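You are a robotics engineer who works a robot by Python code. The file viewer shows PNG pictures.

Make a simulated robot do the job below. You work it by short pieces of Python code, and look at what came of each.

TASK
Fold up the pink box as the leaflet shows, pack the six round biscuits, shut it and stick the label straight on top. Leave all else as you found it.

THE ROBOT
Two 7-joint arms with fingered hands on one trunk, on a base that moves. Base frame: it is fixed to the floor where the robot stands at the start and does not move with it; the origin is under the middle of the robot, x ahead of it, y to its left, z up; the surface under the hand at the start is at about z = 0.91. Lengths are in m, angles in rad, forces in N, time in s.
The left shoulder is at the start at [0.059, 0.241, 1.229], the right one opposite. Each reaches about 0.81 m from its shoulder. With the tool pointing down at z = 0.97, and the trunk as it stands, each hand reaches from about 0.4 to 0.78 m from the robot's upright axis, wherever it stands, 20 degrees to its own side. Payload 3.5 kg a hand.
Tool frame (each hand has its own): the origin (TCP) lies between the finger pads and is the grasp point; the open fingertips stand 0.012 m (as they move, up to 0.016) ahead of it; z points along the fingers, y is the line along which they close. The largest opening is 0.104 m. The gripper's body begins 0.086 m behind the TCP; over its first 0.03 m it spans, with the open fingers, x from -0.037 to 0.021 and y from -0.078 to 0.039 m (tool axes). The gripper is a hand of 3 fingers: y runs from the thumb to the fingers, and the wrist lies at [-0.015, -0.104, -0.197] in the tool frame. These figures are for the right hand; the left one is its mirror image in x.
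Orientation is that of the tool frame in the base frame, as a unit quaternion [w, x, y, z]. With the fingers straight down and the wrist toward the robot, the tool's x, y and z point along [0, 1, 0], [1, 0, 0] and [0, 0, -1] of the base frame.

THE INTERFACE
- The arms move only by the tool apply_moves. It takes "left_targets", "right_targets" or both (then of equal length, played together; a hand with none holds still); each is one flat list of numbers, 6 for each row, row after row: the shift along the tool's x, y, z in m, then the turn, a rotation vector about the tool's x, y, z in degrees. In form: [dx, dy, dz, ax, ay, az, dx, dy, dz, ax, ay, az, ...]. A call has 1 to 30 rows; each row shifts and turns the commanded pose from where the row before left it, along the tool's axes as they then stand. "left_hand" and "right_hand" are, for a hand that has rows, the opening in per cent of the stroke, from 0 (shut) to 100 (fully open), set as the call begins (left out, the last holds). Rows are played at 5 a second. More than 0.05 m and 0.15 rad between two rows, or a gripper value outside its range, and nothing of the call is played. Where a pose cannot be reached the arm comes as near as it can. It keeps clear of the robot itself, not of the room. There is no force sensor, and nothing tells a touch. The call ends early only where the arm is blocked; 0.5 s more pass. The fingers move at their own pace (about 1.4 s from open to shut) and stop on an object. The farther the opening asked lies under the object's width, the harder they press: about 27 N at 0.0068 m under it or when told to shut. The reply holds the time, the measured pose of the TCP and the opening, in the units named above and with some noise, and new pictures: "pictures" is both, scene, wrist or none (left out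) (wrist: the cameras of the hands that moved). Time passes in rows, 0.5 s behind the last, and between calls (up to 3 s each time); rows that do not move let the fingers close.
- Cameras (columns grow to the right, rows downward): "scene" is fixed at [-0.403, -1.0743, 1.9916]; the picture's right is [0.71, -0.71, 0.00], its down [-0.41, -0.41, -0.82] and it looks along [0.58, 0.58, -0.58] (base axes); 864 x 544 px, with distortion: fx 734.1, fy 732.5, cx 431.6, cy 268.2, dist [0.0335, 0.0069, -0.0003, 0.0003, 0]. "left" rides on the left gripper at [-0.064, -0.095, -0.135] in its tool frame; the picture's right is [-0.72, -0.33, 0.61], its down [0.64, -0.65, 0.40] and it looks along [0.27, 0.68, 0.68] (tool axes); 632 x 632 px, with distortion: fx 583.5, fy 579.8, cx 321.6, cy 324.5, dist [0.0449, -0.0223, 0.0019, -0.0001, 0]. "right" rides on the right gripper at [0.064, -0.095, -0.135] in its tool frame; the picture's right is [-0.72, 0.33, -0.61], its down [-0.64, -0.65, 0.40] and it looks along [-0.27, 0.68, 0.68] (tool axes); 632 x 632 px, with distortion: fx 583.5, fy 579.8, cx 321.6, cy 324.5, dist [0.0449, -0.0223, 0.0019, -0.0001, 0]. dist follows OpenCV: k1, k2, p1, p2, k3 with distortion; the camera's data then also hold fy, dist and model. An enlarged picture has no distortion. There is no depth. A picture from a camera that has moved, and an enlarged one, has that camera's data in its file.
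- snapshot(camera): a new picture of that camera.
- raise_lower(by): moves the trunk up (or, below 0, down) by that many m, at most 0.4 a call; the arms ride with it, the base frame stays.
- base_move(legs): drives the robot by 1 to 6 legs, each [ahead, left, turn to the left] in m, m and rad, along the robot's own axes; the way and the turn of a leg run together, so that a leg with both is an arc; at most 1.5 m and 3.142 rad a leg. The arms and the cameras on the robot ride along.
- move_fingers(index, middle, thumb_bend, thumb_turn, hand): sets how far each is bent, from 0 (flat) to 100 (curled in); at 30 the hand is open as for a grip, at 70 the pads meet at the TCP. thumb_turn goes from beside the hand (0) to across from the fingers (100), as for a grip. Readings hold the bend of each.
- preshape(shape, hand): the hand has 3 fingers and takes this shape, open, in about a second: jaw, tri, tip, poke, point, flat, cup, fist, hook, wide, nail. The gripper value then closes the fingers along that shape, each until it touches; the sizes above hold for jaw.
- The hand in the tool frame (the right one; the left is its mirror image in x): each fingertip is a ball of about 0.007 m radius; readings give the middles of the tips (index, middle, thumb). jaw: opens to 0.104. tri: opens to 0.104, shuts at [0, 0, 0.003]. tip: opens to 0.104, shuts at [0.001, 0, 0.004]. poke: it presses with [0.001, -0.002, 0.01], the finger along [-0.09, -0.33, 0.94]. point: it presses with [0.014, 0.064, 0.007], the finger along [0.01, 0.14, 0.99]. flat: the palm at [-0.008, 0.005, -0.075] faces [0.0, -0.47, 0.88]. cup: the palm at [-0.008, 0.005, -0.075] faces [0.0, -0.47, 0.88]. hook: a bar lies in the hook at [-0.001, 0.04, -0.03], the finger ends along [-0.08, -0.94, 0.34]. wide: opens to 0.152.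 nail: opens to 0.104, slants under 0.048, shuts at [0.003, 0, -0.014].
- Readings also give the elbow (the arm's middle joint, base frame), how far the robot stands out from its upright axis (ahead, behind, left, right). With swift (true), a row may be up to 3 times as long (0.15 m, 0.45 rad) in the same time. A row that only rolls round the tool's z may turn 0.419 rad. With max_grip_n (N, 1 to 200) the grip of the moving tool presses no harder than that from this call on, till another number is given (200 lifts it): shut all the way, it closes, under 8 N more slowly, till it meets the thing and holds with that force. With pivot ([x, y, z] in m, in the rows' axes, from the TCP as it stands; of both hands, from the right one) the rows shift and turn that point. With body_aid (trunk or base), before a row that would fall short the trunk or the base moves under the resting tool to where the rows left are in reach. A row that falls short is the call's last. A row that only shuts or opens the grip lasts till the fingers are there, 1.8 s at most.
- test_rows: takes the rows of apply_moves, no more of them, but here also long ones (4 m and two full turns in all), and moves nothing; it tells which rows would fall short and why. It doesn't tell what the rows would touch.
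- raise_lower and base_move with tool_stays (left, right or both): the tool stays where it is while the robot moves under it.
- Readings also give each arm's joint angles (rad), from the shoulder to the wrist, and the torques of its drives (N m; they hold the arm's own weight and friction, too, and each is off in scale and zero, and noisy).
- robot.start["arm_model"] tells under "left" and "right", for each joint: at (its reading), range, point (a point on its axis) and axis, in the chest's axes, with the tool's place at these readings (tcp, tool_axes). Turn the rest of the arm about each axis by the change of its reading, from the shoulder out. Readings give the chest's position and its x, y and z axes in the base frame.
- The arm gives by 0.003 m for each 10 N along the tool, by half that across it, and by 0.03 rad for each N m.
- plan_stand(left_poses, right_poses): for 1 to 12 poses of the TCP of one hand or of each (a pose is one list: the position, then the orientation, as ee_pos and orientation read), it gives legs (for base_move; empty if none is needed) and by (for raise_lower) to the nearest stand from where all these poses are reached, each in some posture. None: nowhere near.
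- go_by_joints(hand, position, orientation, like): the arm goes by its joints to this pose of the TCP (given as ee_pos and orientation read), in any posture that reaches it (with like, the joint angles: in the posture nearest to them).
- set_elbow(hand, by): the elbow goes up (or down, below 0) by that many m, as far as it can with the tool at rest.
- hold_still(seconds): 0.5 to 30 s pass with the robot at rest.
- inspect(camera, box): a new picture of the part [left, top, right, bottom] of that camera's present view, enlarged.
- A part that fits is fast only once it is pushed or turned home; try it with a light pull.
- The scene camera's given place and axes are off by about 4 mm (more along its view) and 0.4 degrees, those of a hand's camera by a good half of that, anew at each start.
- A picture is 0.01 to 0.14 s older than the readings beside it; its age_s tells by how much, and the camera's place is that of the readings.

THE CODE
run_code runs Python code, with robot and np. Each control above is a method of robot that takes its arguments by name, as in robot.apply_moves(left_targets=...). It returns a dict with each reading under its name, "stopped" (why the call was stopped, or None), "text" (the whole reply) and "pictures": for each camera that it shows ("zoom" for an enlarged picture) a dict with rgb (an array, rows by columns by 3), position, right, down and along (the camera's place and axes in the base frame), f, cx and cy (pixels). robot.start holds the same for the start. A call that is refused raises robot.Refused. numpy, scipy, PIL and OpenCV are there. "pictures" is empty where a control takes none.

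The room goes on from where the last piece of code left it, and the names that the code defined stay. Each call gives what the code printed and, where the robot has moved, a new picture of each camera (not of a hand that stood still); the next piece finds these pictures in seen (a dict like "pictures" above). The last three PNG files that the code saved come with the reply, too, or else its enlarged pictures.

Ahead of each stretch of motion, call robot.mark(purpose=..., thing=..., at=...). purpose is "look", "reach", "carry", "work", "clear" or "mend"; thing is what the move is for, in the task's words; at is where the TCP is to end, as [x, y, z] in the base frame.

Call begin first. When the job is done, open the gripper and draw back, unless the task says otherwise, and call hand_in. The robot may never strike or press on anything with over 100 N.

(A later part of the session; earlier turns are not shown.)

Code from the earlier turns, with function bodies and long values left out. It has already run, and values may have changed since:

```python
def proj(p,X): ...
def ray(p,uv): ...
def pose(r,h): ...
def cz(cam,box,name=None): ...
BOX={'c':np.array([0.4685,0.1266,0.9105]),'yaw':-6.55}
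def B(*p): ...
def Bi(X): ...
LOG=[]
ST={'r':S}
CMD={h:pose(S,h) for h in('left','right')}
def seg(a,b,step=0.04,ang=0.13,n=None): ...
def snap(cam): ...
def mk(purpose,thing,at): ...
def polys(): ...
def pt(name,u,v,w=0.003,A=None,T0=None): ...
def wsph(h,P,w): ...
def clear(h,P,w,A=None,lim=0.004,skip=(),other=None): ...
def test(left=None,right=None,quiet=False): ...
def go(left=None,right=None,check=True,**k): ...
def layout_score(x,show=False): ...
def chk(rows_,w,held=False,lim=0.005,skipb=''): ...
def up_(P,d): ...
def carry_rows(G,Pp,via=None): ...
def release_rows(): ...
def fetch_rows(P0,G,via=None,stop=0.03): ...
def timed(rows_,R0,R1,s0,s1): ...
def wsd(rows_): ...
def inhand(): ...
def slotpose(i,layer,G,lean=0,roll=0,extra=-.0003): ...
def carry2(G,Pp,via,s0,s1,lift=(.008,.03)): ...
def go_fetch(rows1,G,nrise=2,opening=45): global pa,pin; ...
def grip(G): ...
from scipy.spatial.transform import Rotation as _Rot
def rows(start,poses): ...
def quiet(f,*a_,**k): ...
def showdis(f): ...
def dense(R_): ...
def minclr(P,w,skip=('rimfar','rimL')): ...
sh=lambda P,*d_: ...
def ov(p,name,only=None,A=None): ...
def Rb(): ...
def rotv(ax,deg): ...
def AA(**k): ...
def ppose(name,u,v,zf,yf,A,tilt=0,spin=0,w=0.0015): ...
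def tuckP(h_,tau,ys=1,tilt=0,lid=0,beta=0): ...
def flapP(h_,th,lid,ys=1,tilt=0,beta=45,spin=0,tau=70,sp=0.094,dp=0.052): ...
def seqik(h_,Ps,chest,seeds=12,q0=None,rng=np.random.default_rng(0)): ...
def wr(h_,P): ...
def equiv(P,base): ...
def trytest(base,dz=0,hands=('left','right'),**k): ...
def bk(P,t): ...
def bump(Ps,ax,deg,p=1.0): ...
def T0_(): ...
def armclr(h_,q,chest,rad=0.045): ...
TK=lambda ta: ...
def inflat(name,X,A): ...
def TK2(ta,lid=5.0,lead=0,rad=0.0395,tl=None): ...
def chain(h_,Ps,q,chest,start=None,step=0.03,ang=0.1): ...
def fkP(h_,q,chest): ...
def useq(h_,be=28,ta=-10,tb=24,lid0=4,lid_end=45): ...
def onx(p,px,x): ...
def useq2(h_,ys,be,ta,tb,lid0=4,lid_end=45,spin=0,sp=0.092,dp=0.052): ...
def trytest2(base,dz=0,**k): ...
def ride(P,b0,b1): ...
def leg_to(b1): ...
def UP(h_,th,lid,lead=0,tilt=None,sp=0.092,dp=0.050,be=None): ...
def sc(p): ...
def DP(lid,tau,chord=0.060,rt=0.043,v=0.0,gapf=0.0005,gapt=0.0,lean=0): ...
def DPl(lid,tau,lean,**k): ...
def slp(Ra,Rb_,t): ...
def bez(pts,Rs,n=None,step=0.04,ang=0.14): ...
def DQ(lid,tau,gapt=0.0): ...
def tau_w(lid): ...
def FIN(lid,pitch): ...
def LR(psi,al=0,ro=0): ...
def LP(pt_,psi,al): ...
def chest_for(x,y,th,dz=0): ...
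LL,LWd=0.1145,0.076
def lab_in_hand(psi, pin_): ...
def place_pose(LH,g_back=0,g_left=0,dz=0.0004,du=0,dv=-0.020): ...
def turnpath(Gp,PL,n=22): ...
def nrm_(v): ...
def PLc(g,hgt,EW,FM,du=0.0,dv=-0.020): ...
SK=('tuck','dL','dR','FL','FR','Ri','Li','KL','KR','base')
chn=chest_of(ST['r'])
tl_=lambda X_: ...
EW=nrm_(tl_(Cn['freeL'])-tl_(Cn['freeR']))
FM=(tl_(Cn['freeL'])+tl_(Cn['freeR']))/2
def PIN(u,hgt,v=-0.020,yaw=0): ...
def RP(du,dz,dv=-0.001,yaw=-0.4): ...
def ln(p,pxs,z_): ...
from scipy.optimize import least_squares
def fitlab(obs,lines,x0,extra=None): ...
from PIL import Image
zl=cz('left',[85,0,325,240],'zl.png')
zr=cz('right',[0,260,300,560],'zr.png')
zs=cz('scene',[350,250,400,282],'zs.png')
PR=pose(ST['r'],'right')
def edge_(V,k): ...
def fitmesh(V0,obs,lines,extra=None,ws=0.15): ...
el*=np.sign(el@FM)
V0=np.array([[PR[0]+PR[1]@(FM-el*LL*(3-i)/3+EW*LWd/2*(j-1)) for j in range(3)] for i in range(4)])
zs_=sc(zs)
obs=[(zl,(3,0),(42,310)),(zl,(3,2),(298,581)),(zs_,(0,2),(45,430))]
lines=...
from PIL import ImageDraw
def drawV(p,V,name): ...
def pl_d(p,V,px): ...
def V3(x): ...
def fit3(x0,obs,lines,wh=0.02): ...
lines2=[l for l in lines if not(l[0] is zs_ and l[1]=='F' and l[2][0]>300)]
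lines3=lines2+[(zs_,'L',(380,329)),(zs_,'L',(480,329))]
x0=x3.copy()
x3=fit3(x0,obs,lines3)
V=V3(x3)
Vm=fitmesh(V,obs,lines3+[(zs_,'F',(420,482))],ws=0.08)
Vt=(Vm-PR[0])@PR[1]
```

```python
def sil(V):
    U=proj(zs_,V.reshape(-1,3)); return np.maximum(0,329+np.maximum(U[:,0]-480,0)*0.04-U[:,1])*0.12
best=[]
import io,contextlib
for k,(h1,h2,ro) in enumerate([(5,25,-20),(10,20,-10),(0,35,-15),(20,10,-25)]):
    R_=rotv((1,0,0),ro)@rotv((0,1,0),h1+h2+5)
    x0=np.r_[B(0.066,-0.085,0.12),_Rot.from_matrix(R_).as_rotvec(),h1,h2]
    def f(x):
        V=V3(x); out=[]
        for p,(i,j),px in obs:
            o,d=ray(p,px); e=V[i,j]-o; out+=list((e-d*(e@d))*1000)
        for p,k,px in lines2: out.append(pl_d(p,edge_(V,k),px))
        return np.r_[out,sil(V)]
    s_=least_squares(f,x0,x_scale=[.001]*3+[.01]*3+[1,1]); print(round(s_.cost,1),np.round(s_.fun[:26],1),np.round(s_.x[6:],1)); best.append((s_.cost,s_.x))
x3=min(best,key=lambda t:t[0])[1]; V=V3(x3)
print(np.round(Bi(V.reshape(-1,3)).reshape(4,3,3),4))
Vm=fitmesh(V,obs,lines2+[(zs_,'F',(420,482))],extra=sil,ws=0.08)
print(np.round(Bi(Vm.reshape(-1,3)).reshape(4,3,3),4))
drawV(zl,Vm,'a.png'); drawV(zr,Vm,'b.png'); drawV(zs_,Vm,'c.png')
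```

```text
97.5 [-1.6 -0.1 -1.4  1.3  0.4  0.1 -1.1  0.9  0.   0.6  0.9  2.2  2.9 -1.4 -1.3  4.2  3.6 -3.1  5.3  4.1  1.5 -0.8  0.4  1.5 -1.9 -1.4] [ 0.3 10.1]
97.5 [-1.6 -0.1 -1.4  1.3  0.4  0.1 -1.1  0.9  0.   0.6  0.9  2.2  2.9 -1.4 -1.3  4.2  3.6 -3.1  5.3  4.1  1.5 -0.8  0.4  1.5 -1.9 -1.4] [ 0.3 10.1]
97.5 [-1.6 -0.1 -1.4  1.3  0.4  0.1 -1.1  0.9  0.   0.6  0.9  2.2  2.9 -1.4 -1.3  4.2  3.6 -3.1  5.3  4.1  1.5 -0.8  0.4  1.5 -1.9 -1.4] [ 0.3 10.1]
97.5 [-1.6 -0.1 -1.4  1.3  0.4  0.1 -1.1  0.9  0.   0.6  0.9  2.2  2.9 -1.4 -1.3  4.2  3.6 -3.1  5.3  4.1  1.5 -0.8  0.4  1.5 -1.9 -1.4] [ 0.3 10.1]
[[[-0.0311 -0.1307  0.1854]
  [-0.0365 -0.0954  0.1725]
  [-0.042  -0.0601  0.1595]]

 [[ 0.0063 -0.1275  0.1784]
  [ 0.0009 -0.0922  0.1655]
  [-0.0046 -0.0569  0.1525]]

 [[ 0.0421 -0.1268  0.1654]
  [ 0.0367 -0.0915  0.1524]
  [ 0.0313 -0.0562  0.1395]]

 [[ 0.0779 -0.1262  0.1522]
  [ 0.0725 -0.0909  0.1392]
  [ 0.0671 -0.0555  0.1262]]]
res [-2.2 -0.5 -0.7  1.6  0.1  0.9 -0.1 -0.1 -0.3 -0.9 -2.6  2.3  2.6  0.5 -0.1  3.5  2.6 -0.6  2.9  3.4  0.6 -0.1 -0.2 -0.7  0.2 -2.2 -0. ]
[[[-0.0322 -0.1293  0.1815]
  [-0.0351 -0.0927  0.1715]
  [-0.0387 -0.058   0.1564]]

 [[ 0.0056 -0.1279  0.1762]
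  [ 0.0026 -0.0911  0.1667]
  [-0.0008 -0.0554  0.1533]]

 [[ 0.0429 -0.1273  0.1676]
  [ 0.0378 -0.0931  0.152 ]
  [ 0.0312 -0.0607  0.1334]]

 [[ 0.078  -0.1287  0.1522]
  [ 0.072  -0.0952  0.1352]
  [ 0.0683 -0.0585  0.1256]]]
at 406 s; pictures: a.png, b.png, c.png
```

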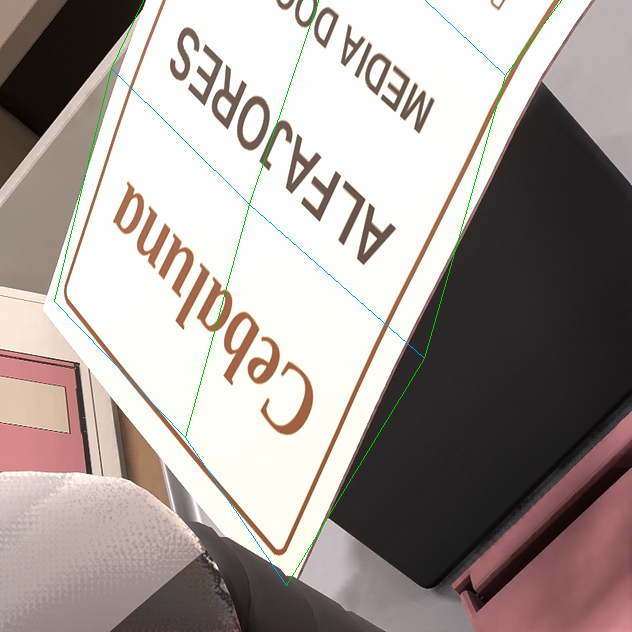

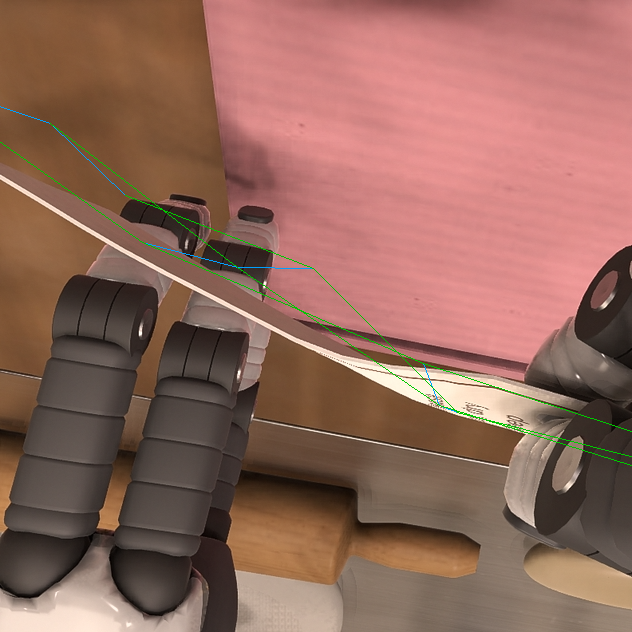

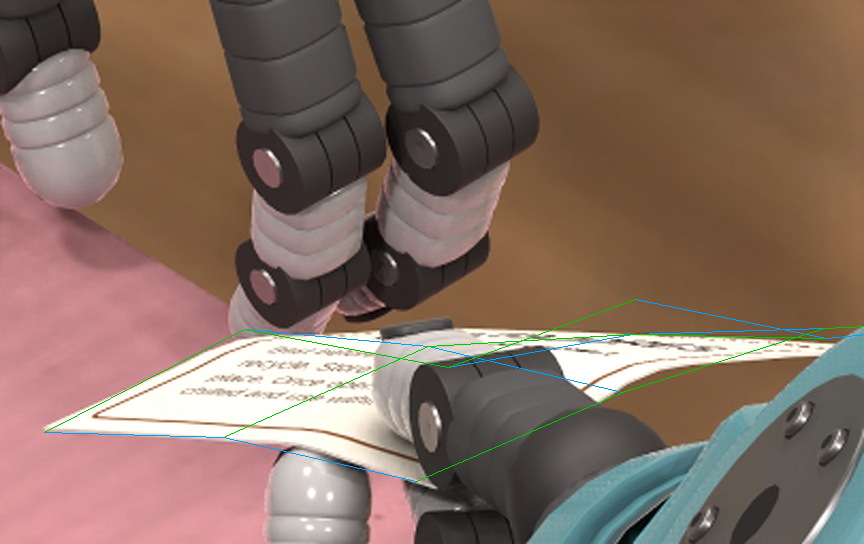

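```python
for L_ in LOG[-32:]:
    try: print(round(L_['clock'],1),np.round(L_['right_ee_pos'],3),L_['right_grip_width'],L_['right_bend'],L_['right_fingertips'])
    except Exception as e: print(e)
```

```text
339.6 [ 0.471 -0.064  1.118] 0.0332 [45.0, 45.0, 71.0, 100.0] [[0.0062, 0.0393, 0.0051], [-0.0112, 0.0402, 0.0039], [0.001, -0.0077, 0.0035]]
341.9 [ 0.572 -0.156  1.126] 0.0395 [55.0, 54.0, 55.0, 100.0] [[0.0063, 0.0279, 0.004], [-0.011, 0.0269, 0.0033], [0.0001, -0.0266, 0.0026]]
343.6 [ 0.488 -0.135  1.128] 0.0395 [55.0, 54.0, 55.0, 100.0] [[0.0063, 0.0279, 0.004], [-0.011, 0.0269, 0.0033], [0.0001, -0.0266, 0.0026]]
346.8 [ 0.508 -0.109  1.113] 0.0395 [55.0, 54.0, 55.0, 100.0] [[0.0063, 0.0279, 0.004], [-0.011, 0.0269, 0.0033], [0.0001, -0.0266, 0.0026]]
347.9 [ 0.516 -0.082  1.078] 0.0395 [55.0, 54.0, 55.0, 100.0] [[0.0063, 0.0279, 0.004], [-0.011, 0.0269, 0.0033], [0.0001, -0.0266, 0.0026]]
351.0 [ 0.516 -0.082  1.078] 0.0 [71.0, 71.0, 68.0, 100.0] [[0.006, 0.0024, 0.0038], [-0.0095, 0.0024, 0.0042], [-0.0002, -0.0101, 0.0029]]
352.3 [ 0.501 -0.077  1.079] 0.0 [71.0, 71.0, 68.0, 100.0] [[0.0035, 0.002, 0.0037], [-0.0089, 0.0027, 0.0039], [-0.0003, -0.0104, 0.0031]]
354.9 [ 0.47  -0.028  1.078] 0.0 [71.0, 71.0, 68.0, 100.0] [[0.005, 0.0011, 0.0034], [-0.0098, 0.0035, 0.0039], [-0.0003, -0.0091, 0.0015]]
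356.7 [ 0.43  -0.024  1.039] 0.0 [71.0, 71.0, 68.0, 100.0] [[0.0055, 0.0038, 0.0041], [-0.0098, 0.0035, 0.0039], [0.0004, -0.0071, 0.0022]]
357.8 [ 0.42  -0.026  1.014] 0.0 [71.0, 71.0, 68.0, 100.0] [[0.0055, 0.0038, 0.0041], [-0.0114, 0.0027, 0.0041], [0.0004, -0.0071, 0.0022]]
360.6 [ 0.42  -0.026  1.015] 0.0 [69.0, 71.0, 68.0, 100.0] [[0.0068, 0.0051, 0.005], [-0.012, 0.004, 0.0043], [-0.0011, -0.0081, 0.0013]]
364.8 [ 0.42  -0.027  1.015] 0.0 [70.0, 71.0, 68.0, 100.0] [[0.007, 0.0031, 0.005], [-0.0118, 0.003, 0.0045], [-0.0008, -0.009, 0.0016]]
365.6 [ 0.42  -0.027  1.014] 0.0 [70.0, 71.0, 68.0, 100.0] [[0.007, 0.0031, 0.005], [-0.0118, 0.003, 0.0045], [-0.0008, -0.009, 0.0016]]
369.1 [ 0.385 -0.109  1.026] 0.0292 [59.0, 59.0, 58.0, 100.0] [[0.0058, 0.0214, 0.0039], [-0.0112, 0.0217, 0.0044], [0.0003, -0.0226, 0.0029]]
371.2 [ 0.384 -0.108  1.026] 0.0292 [59.0, 59.0, 58.0, 100.0] [[0.0058, 0.0214, 0.0039], [-0.0112, 0.0217, 0.0044], [0.0003, -0.0226, 0.0029]]
372.6 [ 0.384 -0.108  1.026] 0.0292 [59.0, 59.0, 58.0, 100.0] [[0.0058, 0.0214, 0.0039], [-0.0112, 0.0217, 0.0044], [0.0003, -0.0226, 0.0029]]
375.3 [ 0.384 -0.108  1.026] 0.0292 [59.0, 59.0, 58.0, 100.0] [[0.0058, 0.0214, 0.0039], [-0.0112, 0.0217, 0.0044], [0.0003, -0.0226, 0.0029]]
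378.9 [ 0.476 -0.185  1.075] 0.0293 [59.0, 59.0, 58.0, 100.0] [[0.0058, 0.0214, 0.0039], [-0.0112, 0.0217, 0.0044], [0.0003, -0.0226, 0.0029]]
380.4 [ 0.571 -0.102  1.074] 0.0293 [59.0, 59.0, 58.0, 100.0] [[0.0058, 0.0214, 0.0039], [-0.0112, 0.0217, 0.0044], [0.0003, -0.0226, 0.0029]]
383.2 [ 0.585 -0.206  0.999] 0.0293 [59.0, 59.0, 58.0, 100.0] [[0.0058, 0.0214, 0.0039], [-0.0112, 0.0217, 0.0044], [0.0003, -0.0226, 0.0029]]
384.2 [ 0.564 -0.25   0.988] 0.0293 [59.0, 59.0, 58.0, 100.0] [[0.0058, 0.0214, 0.0039], [-0.0112, 0.0217, 0.0044], [0.0003, -0.0226, 0.0029]]
386.0 [ 0.564 -0.25   0.988] 0.0002 [70.0, 71.0, 70.0, 100.0] [[0.006, 0.0018, 0.0038], [-0.0106, 0.0028, 0.0033], [-0.0002, -0.0092, 0.0032]]
387.6 [ 0.572 -0.249  0.992] 0.0002 [71.0, 71.0, 70.0, 100.0] [[0.006, -0.0002, 0.0025], [-0.0097, 0.0024, 0.0043], [0.0006, -0.0093, 0.002]]
388.9 [ 0.584 -0.243  1.047] 0.0002 [70.0, 71.0, 70.0, 100.0] [[0.0062, 0.0032, 0.0041], [-0.011, 0.0035, 0.0039], [-0.0007, -0.0078, 0.0027]]
394.6 [0.501 0.053 1.063] 0.0002 [70.0, 71.0, 70.0, 100.0] [[0.0071, 0.0036, 0.0037], [-0.011, 0.0035, 0.0039], [-0.0007, -0.0078, 0.0027]]
396.1 [0.417 0.011 1.063] 0.0002 [70.0, 71.0, 70.0, 100.0] [[0.0071, 0.0036, 0.0037], [-0.011, 0.0035, 0.0039], [-0.0007, -0.0078, 0.0027]]
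398.7 [0.417 0.012 1.036] 0.0002 [70.0, 71.0, 70.0, 100.0] [[0.0071, 0.0036, 0.0037], [-0.011, 0.0035, 0.0039], [-0.0007, -0.0078, 0.0027]]
400.3 [0.42  0.011 1.026] 0.0002 [70.0, 71.0, 70.0, 100.0] [[0.0071, 0.0036, 0.0037], [-0.011, 0.0035, 0.0039], [-0.0007, -0.0078, 0.0027]]
401.1 [0.42  0.011 1.026] 0.0002 [70.0, 71.0, 70.0, 100.0] [[0.0071, 0.0036, 0.0037], [-0.011, 0.0035, 0.0039], [-0.0007, -0.0078, 0.0027]]
402.4 [0.42  0.011 1.026] 0.016 [70.0, 71.0, 58.0, 100.0] [[0.0071, 0.0036, 0.0037], [-0.011, 0.0035, 0.0039], [-0.001, -0.0266, 0.0031]]
405.6 [ 0.409 -0.113  1.076] 0.0165 [70.0, 71.0, 58.0, 100.0] [[0.0076, 0.0017, 0.0041], [-0.011, 0.0035, 0.0039], [-0.0019, -0.0277, 0.0031]]
406.4 [ 0.409 -0.113  1.076] 0.0 [72.0, 71.0, 67.0, 100.0] [[0.0053, -0.0025, 0.0022], [-0.011, 0.0035, 0.0039], [0.0006, -0.0147, 0.004]]
at 406 s; pictures: none, as the robot has not moved
```

```python
r=robot.snapshot(camera='right'); print({k:v for k,v in r.items() if k.startswith('right') or k=='clock'})
```

```text
{}
at 406 s; pictures: none, as the robot has not moved
```

```python
PLw=PIN(0.055,0.065,v=0.020)
mk('mend','label',CMD['right'][0])
Ls=seg(CMD['left'],PLw,n=5)
r=go(left=Ls,right=[CMD['right']]*5,lh=36,rh=0,max_grip_n=9)
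print(r['right_bend'],r['right_fingertips'],r['clock'])
```

```text
left p [0.4879 0.0195 1.0629] dev mm [-0.7  0.3  1.6] deg [ 0.2 -0.1 -0. ] w 0.0383 q [ 1.47  0.   -1.26  0.91  1.73 -1.28 -0.9 ] tq [16.63, -0.54, 5.21, 2.73, 0.46, 0.26, 0.12]
right p [ 0.4087 -0.113   1.076 ] dev mm [-1.3  1.2  0.2] deg [-0.1 -0.3  0.3] w 0.0 q [ 0.99  1.43 -1.22  2.15 -1.08  0.6  -0.58] tq [8.38, 6.55, 4.29, 1.1, 0.25, -0.43, -0.15]
[72.0, 71.0, 66.0, 100.0] [[0.0068, -0.0028, 0.0019], [-0.0108, 0.0005, 0.0027], [0.0003, -0.0131, 0.0029]] 407.9
at 408 s; pictures: scene, left
```

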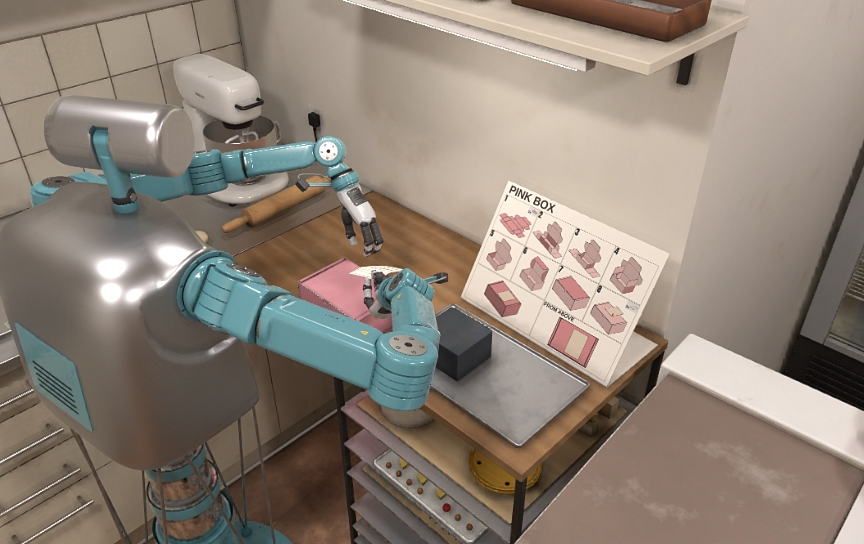

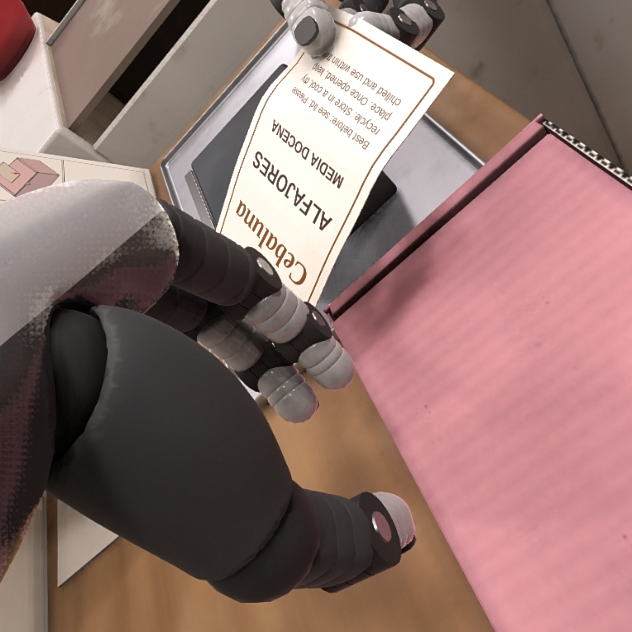

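```python
zl=cz('left',[180,0,490,310],'zl.png'); zr=cz('right',[0,260,300,560],'zr.png'); zs=cz('scene',[345,250,405,288],'zs.png')
```

```text
at 408 s; pictures: zl.png, zr.png, zs.png
```

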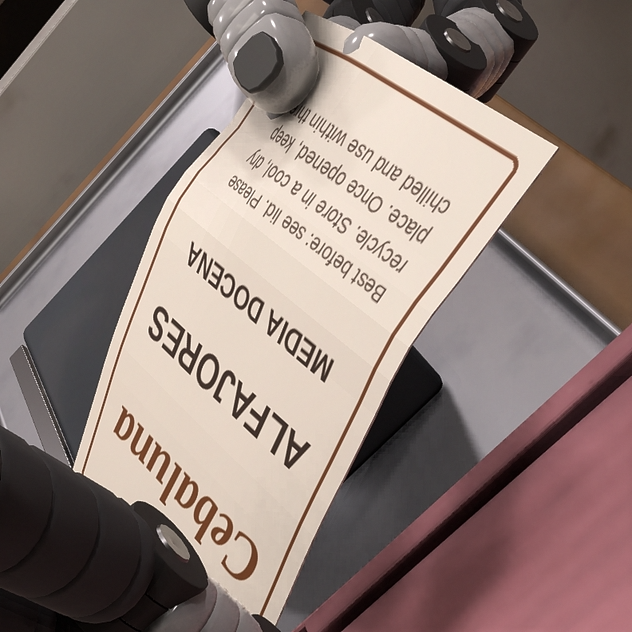

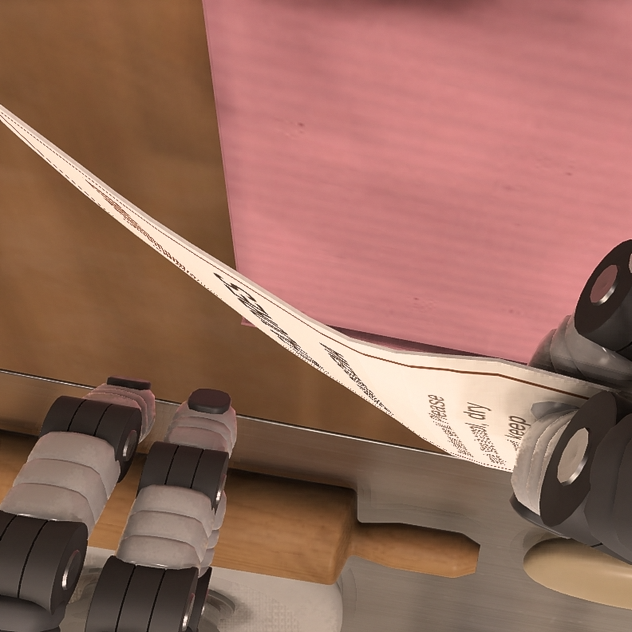

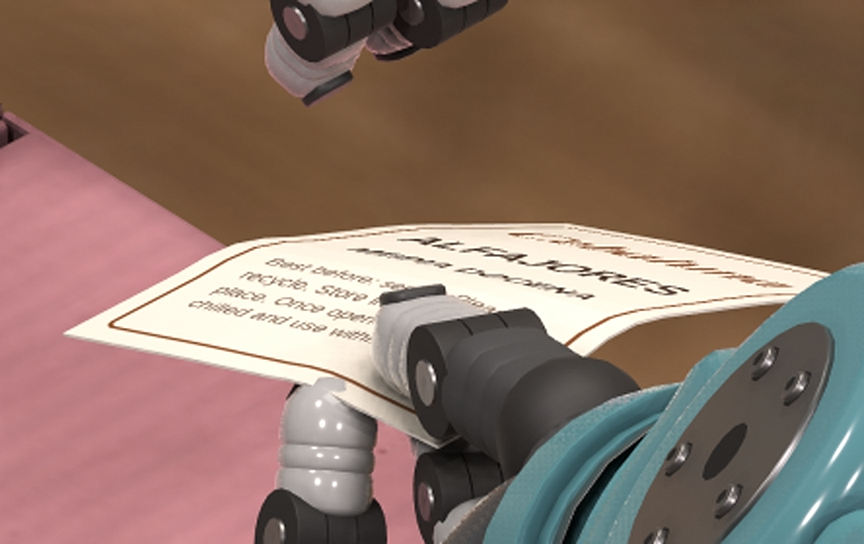

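```python
PR=pose(ST['r'],'right'); zs_=sc(zs)
obs=[(zl,(0,2),(558,149)),(zs_,(0,2),(65,333)),(zs_,(3,2),(570,224))]
lines=[(zl,'F',(460,90)),(zl,'L',(470,268)),(zl,'L',(365,435)),(zl,'L',(275,620)),(zl,'R',(135,280)),(zl,'R',(110,358)),(zl,'R',(75,468)),
 (zs_,'F',(250,375)),(zs_,'L',(150,285)),(zs_,'L',(330,231)),(zs_,'K',(700,249)),(zs_,'K',(820,272)),(zs_,'R',(690,311)),(zs_,'R',(770,302)),
 (zr,'R',(2,103)),(zr,'R',(200,247)),(zr,'R',(300,310)),(zr,'L',(100,198)),(zr,'L',(250,322)),(zr,'L',(400,420))]
x0=x3.copy(); x3=fit3(x0,obs,lines); V=V3(x3)
print(np.round(Bi(V.reshape(-1,3)).reshape(4,3,3),4))
Vt=(V-PR[0])@PR[1]; print(np.round(Vt,4)); print('EW',nrm_(Vt[3,2]-Vt[3,0]),'FM',Vt[3,1])
drawV(zl,V,'a.png'); drawV(zr,V,'b.png'); drawV(zs_,V,'c.png')
```

```text
res [ 1.9 -0.3 -0.1 -2.1  1.9  0.3 -1.7  1.8  0.3  2.2  0.4  0.6  0.6  0.8  1.7  1.4 -0.4 -0.6  0.1 -0.5 -0.7 -0.  -0.2  0.6  0.8  0.9 -0.6  1.1  1.1  0.1  0.3] hinges [ 4.7 14.8]
[[[-0.0299 -0.1268  0.1799]
  [-0.0353 -0.0902  0.1715]
  [-0.0407 -0.0535  0.1631]]

 [[ 0.0077 -0.1224  0.1748]
  [ 0.0023 -0.0858  0.1664]
  [-0.0032 -0.0491  0.158 ]]

 [[ 0.043  -0.1205  0.1604]
  [ 0.0376 -0.0838  0.152 ]
  [ 0.0321 -0.0472  0.1436]]

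 [[ 0.0771 -0.1194  0.1432]
  [ 0.0717 -0.0827  0.1348]
  [ 0.0662 -0.046   0.1265]]]
[[[-0.0044 -0.0127 -0.0151]
  [-0.0213  0.0011  0.016 ]
  [-0.0381  0.0149  0.0472]]

 [[ 0.0282 -0.0169  0.0044]
  [ 0.0113 -0.0031  0.0355]
  [-0.0055  0.0107  0.0666]]

 [[ 0.0623 -0.0118  0.0206]
  [ 0.0455  0.0019  0.0518]
  [ 0.0286  0.0157  0.0829]]

 [[ 0.0965 -0.004   0.0356]
  [ 0.0797  0.0098  0.0668]
  [ 0.0628  0.0236  0.0979]]]
EW [-0.4434  0.3629  0.8195] FM [0.0797 0.0098 0.0668]
at 408 s; pictures: a.png, b.png, c.png
```

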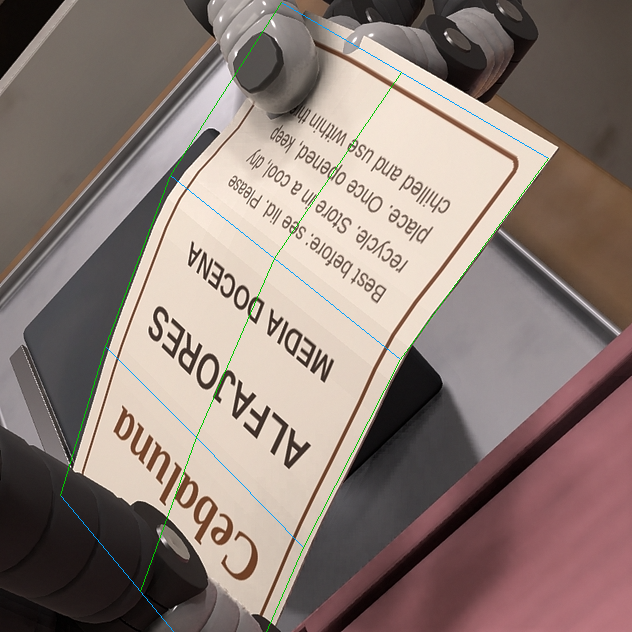

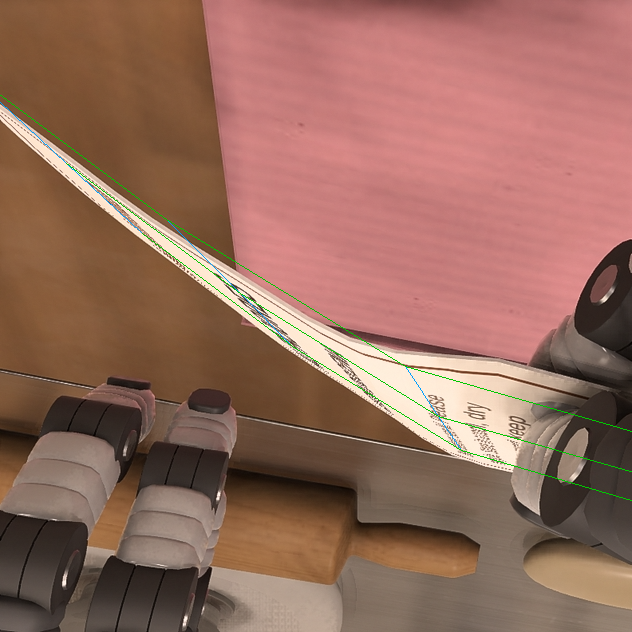

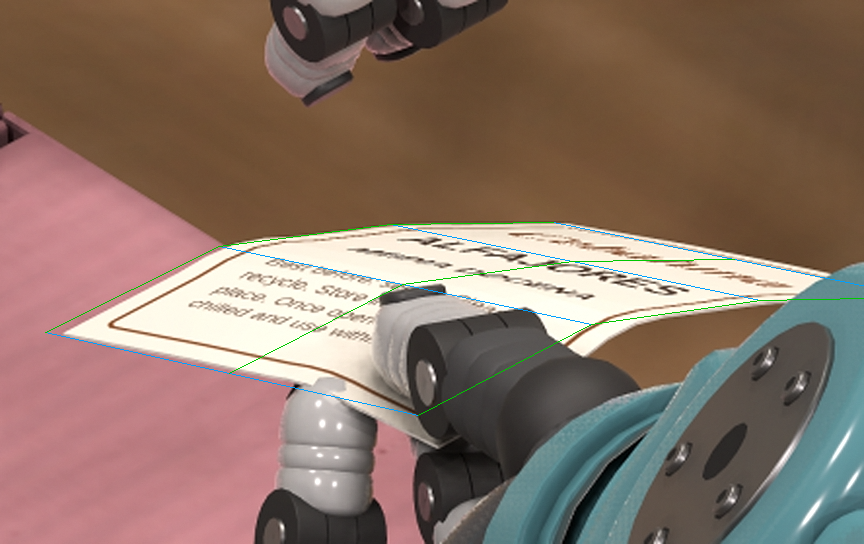

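```python
EW=nrm_(Vt[3,2]-Vt[3,0]); H1t=Vt[1,1].copy(); ELt=nrm_(Vt[1,1]-Vt[0,1]); CL=LL/3
def HP(a1,H1,yaw=0,roll=0):
    """hand pose: held segment pitched a1 (down toward the back), first hinge's middle at H1 (box frame)"""
    Rl=Rb()@rotv((0,0,1),yaw)@rotv((1,0,0),roll)@rotv((0,1,0),a1); R_=Rl@np.c_[ELt,EW,np.cross(ELt,EW)].T
    return (B(*H1)-R_@H1t,R_)
HT=0.0765; UE=LL/2; VC=-0.020
def H1f(a2,a3=0,hgt=0,du=0,dv=0):
    return (UE+du-CL*np.cos(np.radians(a3))-CL*np.cos(np.radians(a2)),VC+dv,HT+hgt+CL*np.sin(np.radians(a3))+CL*np.sin(np.radians(a2)))
qR=ST['r']['right_joint angles']
for a1 in (25,35,45,55):
    for a2 in (20,30,40,50):
        P_=HP(a1,H1f(a2)); qs,e,mg,wh=chain('right',[P_],qR,chn,start=CMD['right'])
        print(a1,a2,np.round(Bi(P_[0])-[0,0,HT],3),'z',np.round(P_[1][:,2],2),'e %.4f mg %.2f'%(e,mg),np.round(qs[-1],2),'|',clear('right',P_,0.0,lim=0.012,skip=SK))
```

```text
25 20 [-0.046 -0.043  0.017] z [0.58 0.81 0.02] e 0.0000 mg 0.37 [ 0.88  1.21 -1.39  2.15 -1.24  0.29 -0.2 ] | F/iPIP -10; lid/iDIP -10; R/iMCP 11
25 30 [-0.043 -0.043  0.023] z [0.58 0.81 0.02] e 0.0000 mg 0.36 [ 0.89  1.21 -1.39  2.15 -1.25  0.3  -0.18] | F/iPIP -9; lid/iDIP -7; R/iMCP 9; Rs/iPIP 9
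25 40 [-0.039 -0.043  0.028] z [0.58 0.81 0.02] e 0.0000 mg 0.36 [ 0.9   1.21 -1.38  2.15 -1.24  0.31 -0.17] | F/iPIP -7; lid/iPIP -5; R/iMCP 6; Rs/iPIP 6
25 50 [-0.035 -0.043  0.033] z [0.58 0.81 0.02] e 0.0000 mg 0.37 [ 0.92  1.21 -1.37  2.14 -1.24  0.33 -0.16] | F/iPIP -4; lid/iPIP -2; R/iMCP 4; Rs/iMCP 3
35 20 [-0.045 -0.043  0.022] z [ 0.58  0.81 -0.08] e 0.0000 mg 0.39 [ 0.92  1.2  -1.36  2.12 -1.14  0.42 -0.09] | F/iPIP -5; lid/iDIP -2
35 30 [-0.042 -0.043  0.028] z [ 0.58  0.81 -0.08] e 0.0000 mg 0.39 [ 0.93  1.2  -1.35  2.12 -1.14  0.44 -0.07] | F/iPIP -1; lid/iPIP 2
35 40 [-0.038 -0.043  0.033] z [ 0.58  0.81 -0.08] e 0.0000 mg 0.39 [ 0.95  1.2  -1.35  2.12 -1.14  0.45 -0.06] | F/iPIP 3; lid/iPIP 5
35 50 [-0.034 -0.043  0.038] z [ 0.58  0.81 -0.08] e 0.0000 mg 0.40 [ 0.96  1.2  -1.34  2.11 -1.13  0.47 -0.06] | F/iPIP 7; lid/iPIP 8
45 20 [-0.043 -0.043  0.027] z [ 0.56  0.81 -0.18] e 0.0000 mg 0.44 [ 0.97  1.18 -1.34  2.07 -1.04  0.56  0.01] | F/iPIP 4; lid/iDIP 6
45 30 [-0.04  -0.043  0.033] z [ 0.56  0.81 -0.18] e 0.0000 mg 0.44 [ 0.98  1.18 -1.33  2.08 -1.04  0.57  0.02] | F/iPIP 9; lid/iDIP 11
45 40 [-0.036 -0.043  0.038] z [ 0.56  0.81 -0.18] e 0.0000 mg 0.44 [ 0.99  1.18 -1.32  2.07 -1.03  0.59  0.03] | 
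45 50 [-0.032 -0.043  0.043] z [ 0.56  0.81 -0.18] e 0.0000 mg 0.45 [ 1.    1.17 -1.31  2.06 -1.03  0.6   0.04] | 
55 20 [-0.04  -0.043  0.031] z [ 0.52  0.81 -0.27] e 0.0000 mg 0.51 [ 1.01  1.15 -1.32  2.01 -0.94  0.69  0.1 ] | 
55 30 [-0.037 -0.043  0.037] z [ 0.52  0.81 -0.27] e 0.0000 mg 0.51 [ 1.02  1.15 -1.31  2.01 -0.93  0.7   0.12] | 
55 40 [-0.034 -0.043  0.042] z [ 0.52  0.81 -0.27] e 0.0000 mg 0.51 [ 1.03  1.14 -1.3   2.   -0.93  0.72  0.13] | 
55 50 [-0.029 -0.043  0.047] z [ 0.52  0.81 -0.27] e 0.0000 mg 0.53 [ 1.05  1.14 -1.3   1.99 -0.93  0.73  0.14] |
at 408 s; pictures: none, as the robot has not moved
```

```python
def droop(a1):
    a2=a3=a1
    for _ in range(30):
        a2=a1+8.1*(1.5*np.cos(np.radians(a2))+0.5*np.cos(np.radians(a3))); a3=a2+10.0*0.5*np.cos(np.radians(a3))
    return a2,a3
def labV(P_):
    H=P_[0]+P_[1]@H1t; ew=P_[1]@EW; e1=P_[1]@ELt; a1=np.degrees(np.arcsin(-e1[2])); a2,a3=droop(a1)
    e2=_Rot.from_rotvec(ew*np.radians(a2-a1)).apply(e1); e3=_Rot.from_rotvec(ew*np.radians(a3-a1)).apply(e1)
    Ms=[H-e1*CL,H,H+e2*CL,H+e2*CL+e3*CL]
    return np.array([[M+ew*LWd/2*(j-1) for j in range(3)] for M in Ms])
def labpts(V,n=6):
    return np.array([ (V[i,0]*(1-t)+V[i+1,0]*t)*(1-s)+(V[i,2]*(1-t)+V[i+1,2]*t)*s for i in range(3) for t in np.linspace(0,1,n) for s in np.linspace(0,1,11)])
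def labclr(V,PL_,w=0.038):
    n,X,r_=wsph('left',PL_,w); Q=labpts(V); d=np.linalg.norm(X[:,None]-Q[None],axis=2)-r_[:,None]; return round(d.min()*1000)
print(np.round(Bi(labV(CMD['right']).reshape(-1,3))[[0,2,9,11]],4))
a2,a3=droop(25); print(a2,a3)
Ppre=HP(25,H1f(a2,a3,hgt=0.010)); print(np.round(Bi(Ppre[0]),4))
mid=(Ppre[0]+CMD['right'][0])/2+np.array([0,-0.015,-0.008])
path=bez([CMD['right'][0],mid,Ppre[0]],[CMD['right'][1],Ppre[1]],n=7)
for P_ in path:
    V_=labV(P_); print(np.round(Bi(P_[0]),3),'lab min h %.3f'%(Bi(V_.reshape(-1,3))[:,2].min()-HT),'to left',labclr(V_,CMD['left']),clear('right',P_,0.0,lim=0.012,skip=SK,other=('left',CMD['left'],0.038)))
qs,e,mg,wh=chain('right',path,qR,chn,start=CMD['right']); print(e,mg,np.round(qs[-1],2))
print(test(None,path,True))
Pfin=HP(50,H1f(24)); PP=PIN(0.038,0)
print(np.round(Bi(Pfin[0]),4),clear('right',Pfin,0.0,lim=0.02,skip=SK,other=('left',PP,0.038)))
print('right cam',Bi(Pfin[0]+Pfin[1]@np.array([0.064,-0.095,-0.135])))
```

```text
[[-0.0285 -0.128   0.1797]
 [-0.0391 -0.0546  0.1631]
 [ 0.0784 -0.121   0.1427]
 [ 0.0678 -0.0476  0.1261]]
37.65662114033084 41.40678490307505
[-0.0309 -0.043   0.1388]
[-0.023 -0.108  0.16 ] lab min h 0.042 to left 33 
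[-0.024 -0.1    0.155] lab min h 0.035 to left 30 
[-0.026 -0.091  0.151] lab min h 0.029 to left 28 
[-0.027 -0.081  0.147] lab min h 0.023 to left 27 
[-0.028 -0.07   0.143] lab min h 0.018 to left 28 
[-0.03  -0.057  0.141] lab min h 0.014 to left 31 
[-0.031 -0.043  0.139] lab min h 0.010 to left 34 
1.2758220072975917e-09 0.32510849597489466 [ 0.99  1.24 -1.35  2.19 -1.27  0.37 -0.05]
every row is in reach
right fingertips at the last pose, as now bent (base frame): [[0.408, -0.045, 1.047], [0.396, -0.035, 1.054], [0.41, -0.045, 1.058]]
[-0.0407 -0.043   0.1078] F/iPIP 11; lid/iDIP 12
right cam [-0.0164 -0.2165  0.1333]
at 408 s; pictures: scene
```

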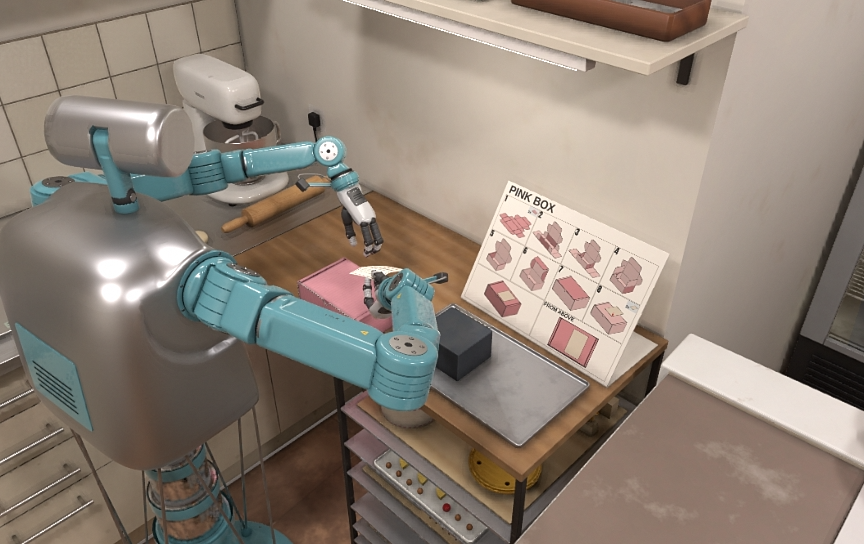

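```python
pl=snap('left'); pr=snap('right')
zl=cz('left',[300,80,632,412],'zl.png'); zr=cz('right',[60,40,470,450],'zr.png')
ov(zl,'a.png',only=('lid','R','Rs','L','Ls','F','K')); ov(zr,'b.png',only=('lid','R','Rs','L','Ls','F','K'))
for k in ('lid','R','Rs','L','K','F'): print(k,np.round(polys()[k],4).tolist())
print(np.round([Bi(pt('lid',*p_,0)) for p_ in polys()['lid']],4))
```

```text
lid [[0.1415, -0.092], [0.276, -0.092], [0.276, 0.092], [0.1415, 0.092]]
R [[-0.0703, -0.1025], [-0.0703, -0.175], [0.0703, -0.175], [0.0703, -0.1025]]
Rs [[-0.066, -0.175], [-0.066, -0.1815], [0.066, -0.1815], [0.066, -0.175]]
L [[-0.0703, 0.1025], [-0.0703, 0.175], [0.0703, 0.175], [0.0703, 0.1025]]
K [[0.0685, -0.1], [0.1415, -0.1], [0.1415, 0.1], [0.0685, 0.1]]
F [[-0.0685, -0.1], [-0.1415, -0.1], [-0.1415, 0.1], [-0.0685, 0.1]]
[[ 0.0717 -0.092   0.0759]
 [-0.0628 -0.092   0.0752]
 [-0.0628  0.092   0.0752]
 [ 0.0717  0.092   0.0759]]
at 408 s; pictures: zr.png, a.png, b.png
```

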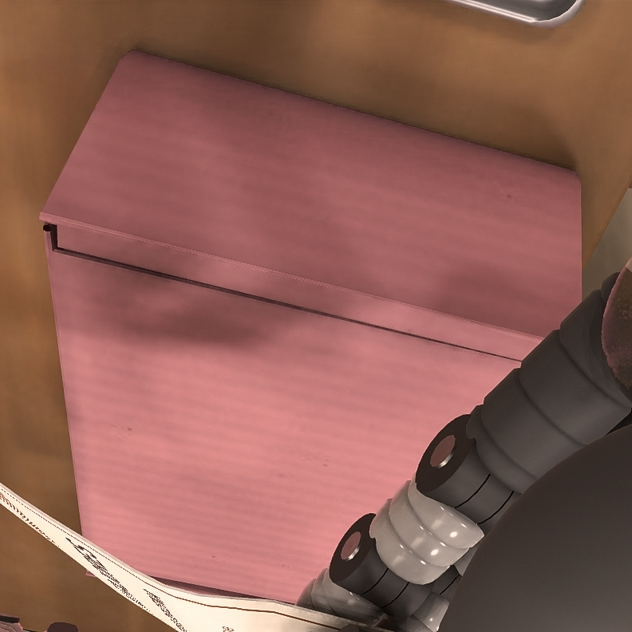

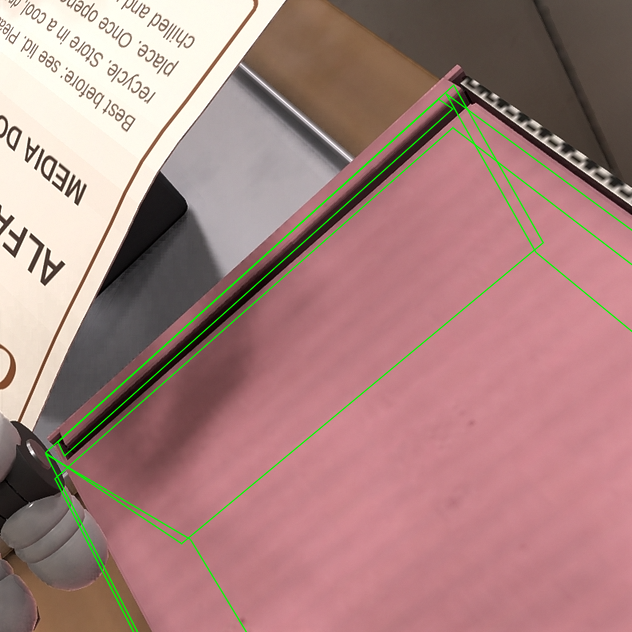

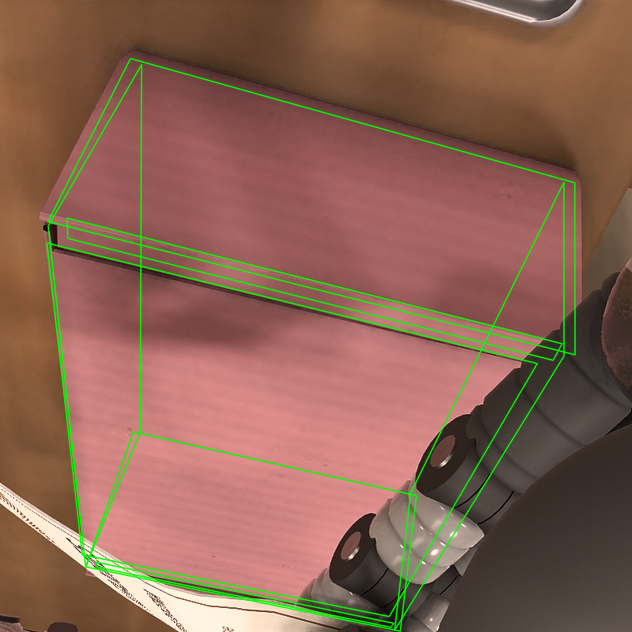

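```python
ZT=0.9857
print('L right edge',ln(zl,[(70,462),(472,103)],ZT)); print('L wall',ln(zl,[(49,437),(457,65)],ZT)); print('L back',ln(zl,[(68,468),(149,630)],ZT)); print('L front',ln(zl,[(472,103),(630,203)],ZT))
print('R right edge',ln(zr,[(53,251),(520,362)],ZT)); print('R back',ln(zr,[(48,250),(81,530)],ZT)); print('R bottom',ln(zr,[(131,50),(578,170)],0.9097))
zs=cz('scene',[290,245,410,330],'zs.png'); ov(sc(zs),'c.png',only=('lid','L','Ls','F'))
```

```text
L right edge ([[0.0642, -0.0895], [-0.0688, -0.0898]], np.float64(0.1))
L wall ([[0.0662, -0.1022], [-0.0739, -0.103]], np.float64(0.3))
L back ([[0.0656, -0.0883], [0.0666, -0.031]], np.float64(-1.1))
L front ([[-0.0688, -0.0898], [-0.071, -0.038]], np.float64(2.5))
R right edge ([[0.0688, -0.0931], [-0.0569, -0.0951]], np.float64(0.9))
R back ([[0.0701, -0.093], [0.0695, 0.0624]], np.float64(0.2))
R bottom ([[0.0703, -0.1029], [-0.0699, -0.1048]], np.float64(0.8))
at 408 s; pictures: zs.png, c.png
```

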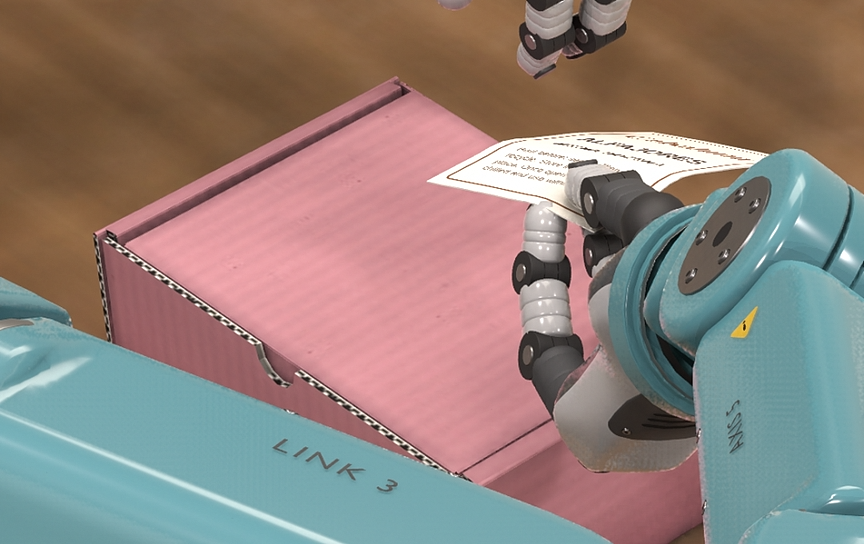

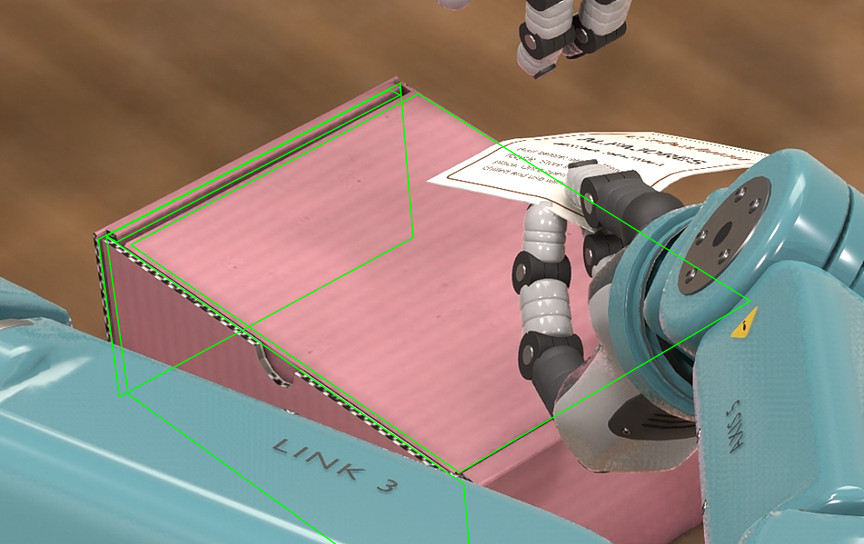

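```python
BOX['yaw']+=0.5; BOX['c']=BOX['c']+np.array([-0.0015,0,0])
a2,a3=droop(25); Ppre=HP(25,H1f(a2,a3,hgt=0.011))
mid=(Ppre[0]+CMD['right'][0])/2+np.array([0,-0.010,-0.004])
path=bez([CMD['right'][0],mid,Ppre[0]],[CMD['right'][1],Ppre[1]],n=8)
mk('carry','label',Ppre[0])
r=go(right=path,rh=0,max_grip_n=9)
print(r['right_bend'],r['right_fingertips'],r['clock'])
```

```text
right p [ 0.4005 -0.0434  1.0485] dev mm [-0.2 -0.6 -0.8] deg [ 0.2 -0.1  0.2] w 0.0 q [ 0.96  1.24 -1.32  2.18 -1.22  0.39 -0.11] tq [8.75, 4.56, 4.41, 1.87, 0.24, -0.44, -0.15]
[72.0, 71.0, 66.0, 100.0] [[0.0043, -0.0031, 0.0018], [-0.011, 0.0018, 0.0046], [0.0003, -0.0131, 0.0029]] 410.5
at 411 s; pictures: scene, right
```

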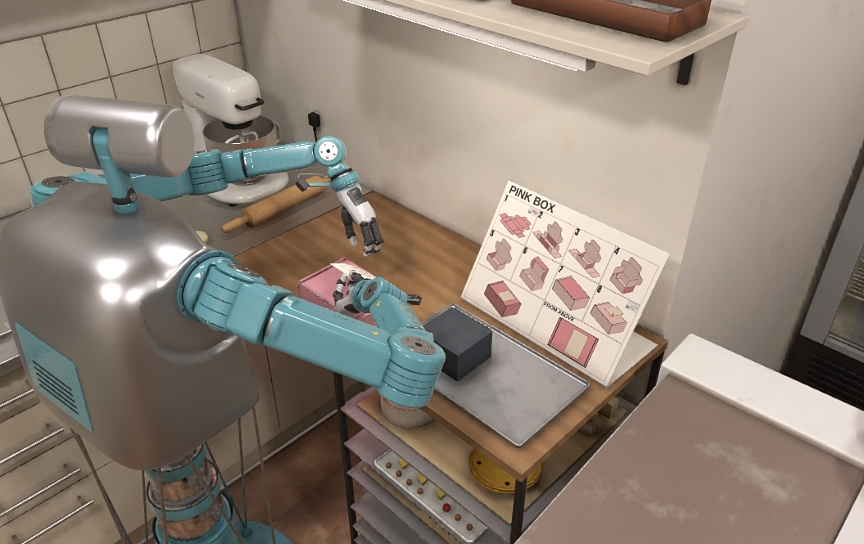

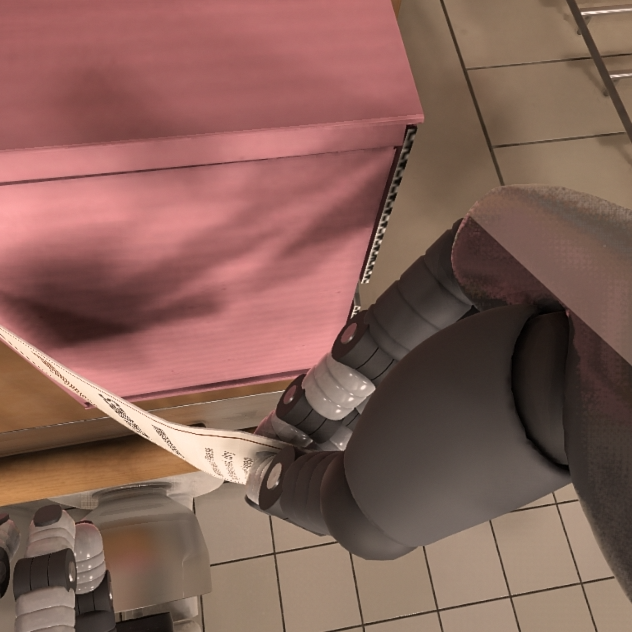

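```python
zl=cz('left',[300,90,632,422],'zl.png'); zr=cz('right',[0,260,300,560],'zr.png'); zs=cz('scene',[320,250,380,288],'zs.png')
```

```text
at 411 s; pictures: zl.png, zr.png, zs.png
```

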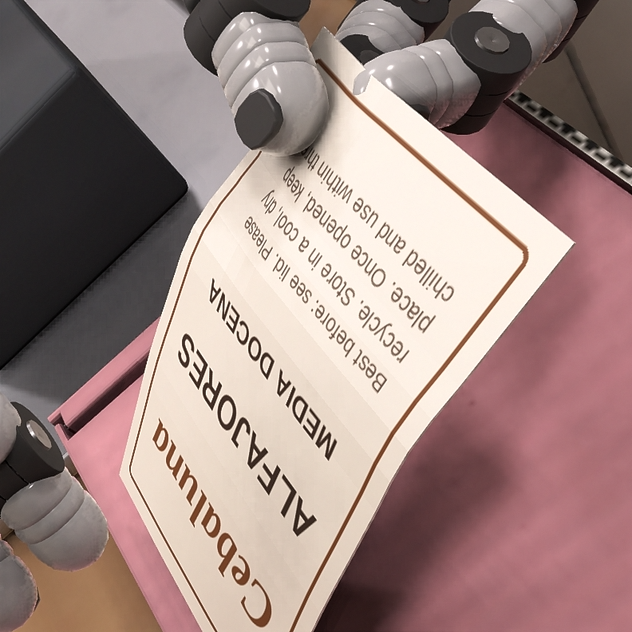

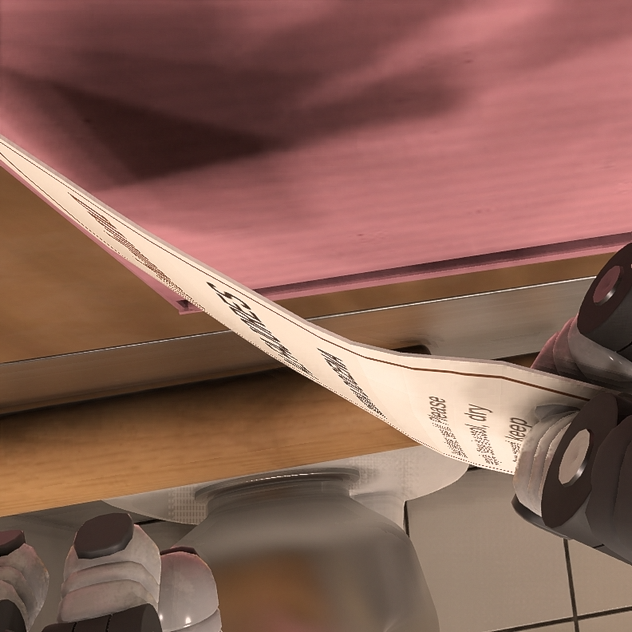

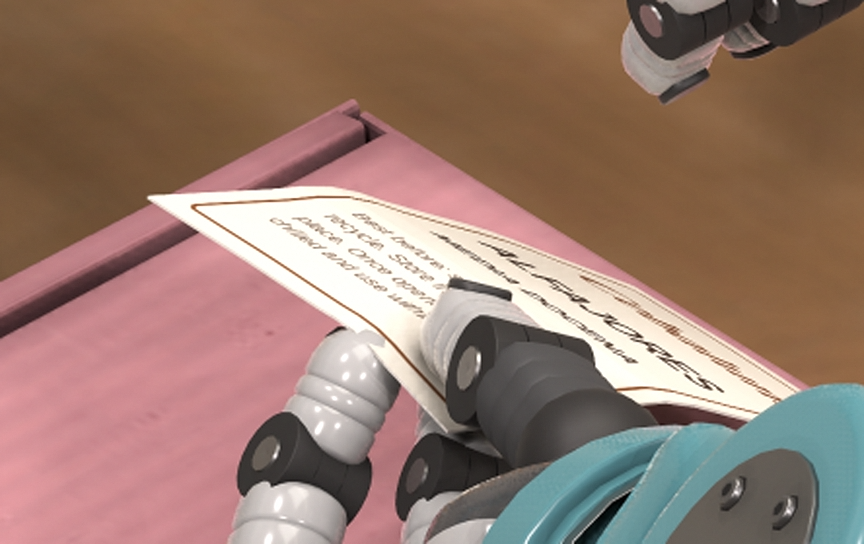

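```python
zl2=cz('left',[320,290,520,490],'zl2.png')
```

```text
at 411 s; pictures: zl2.png
```

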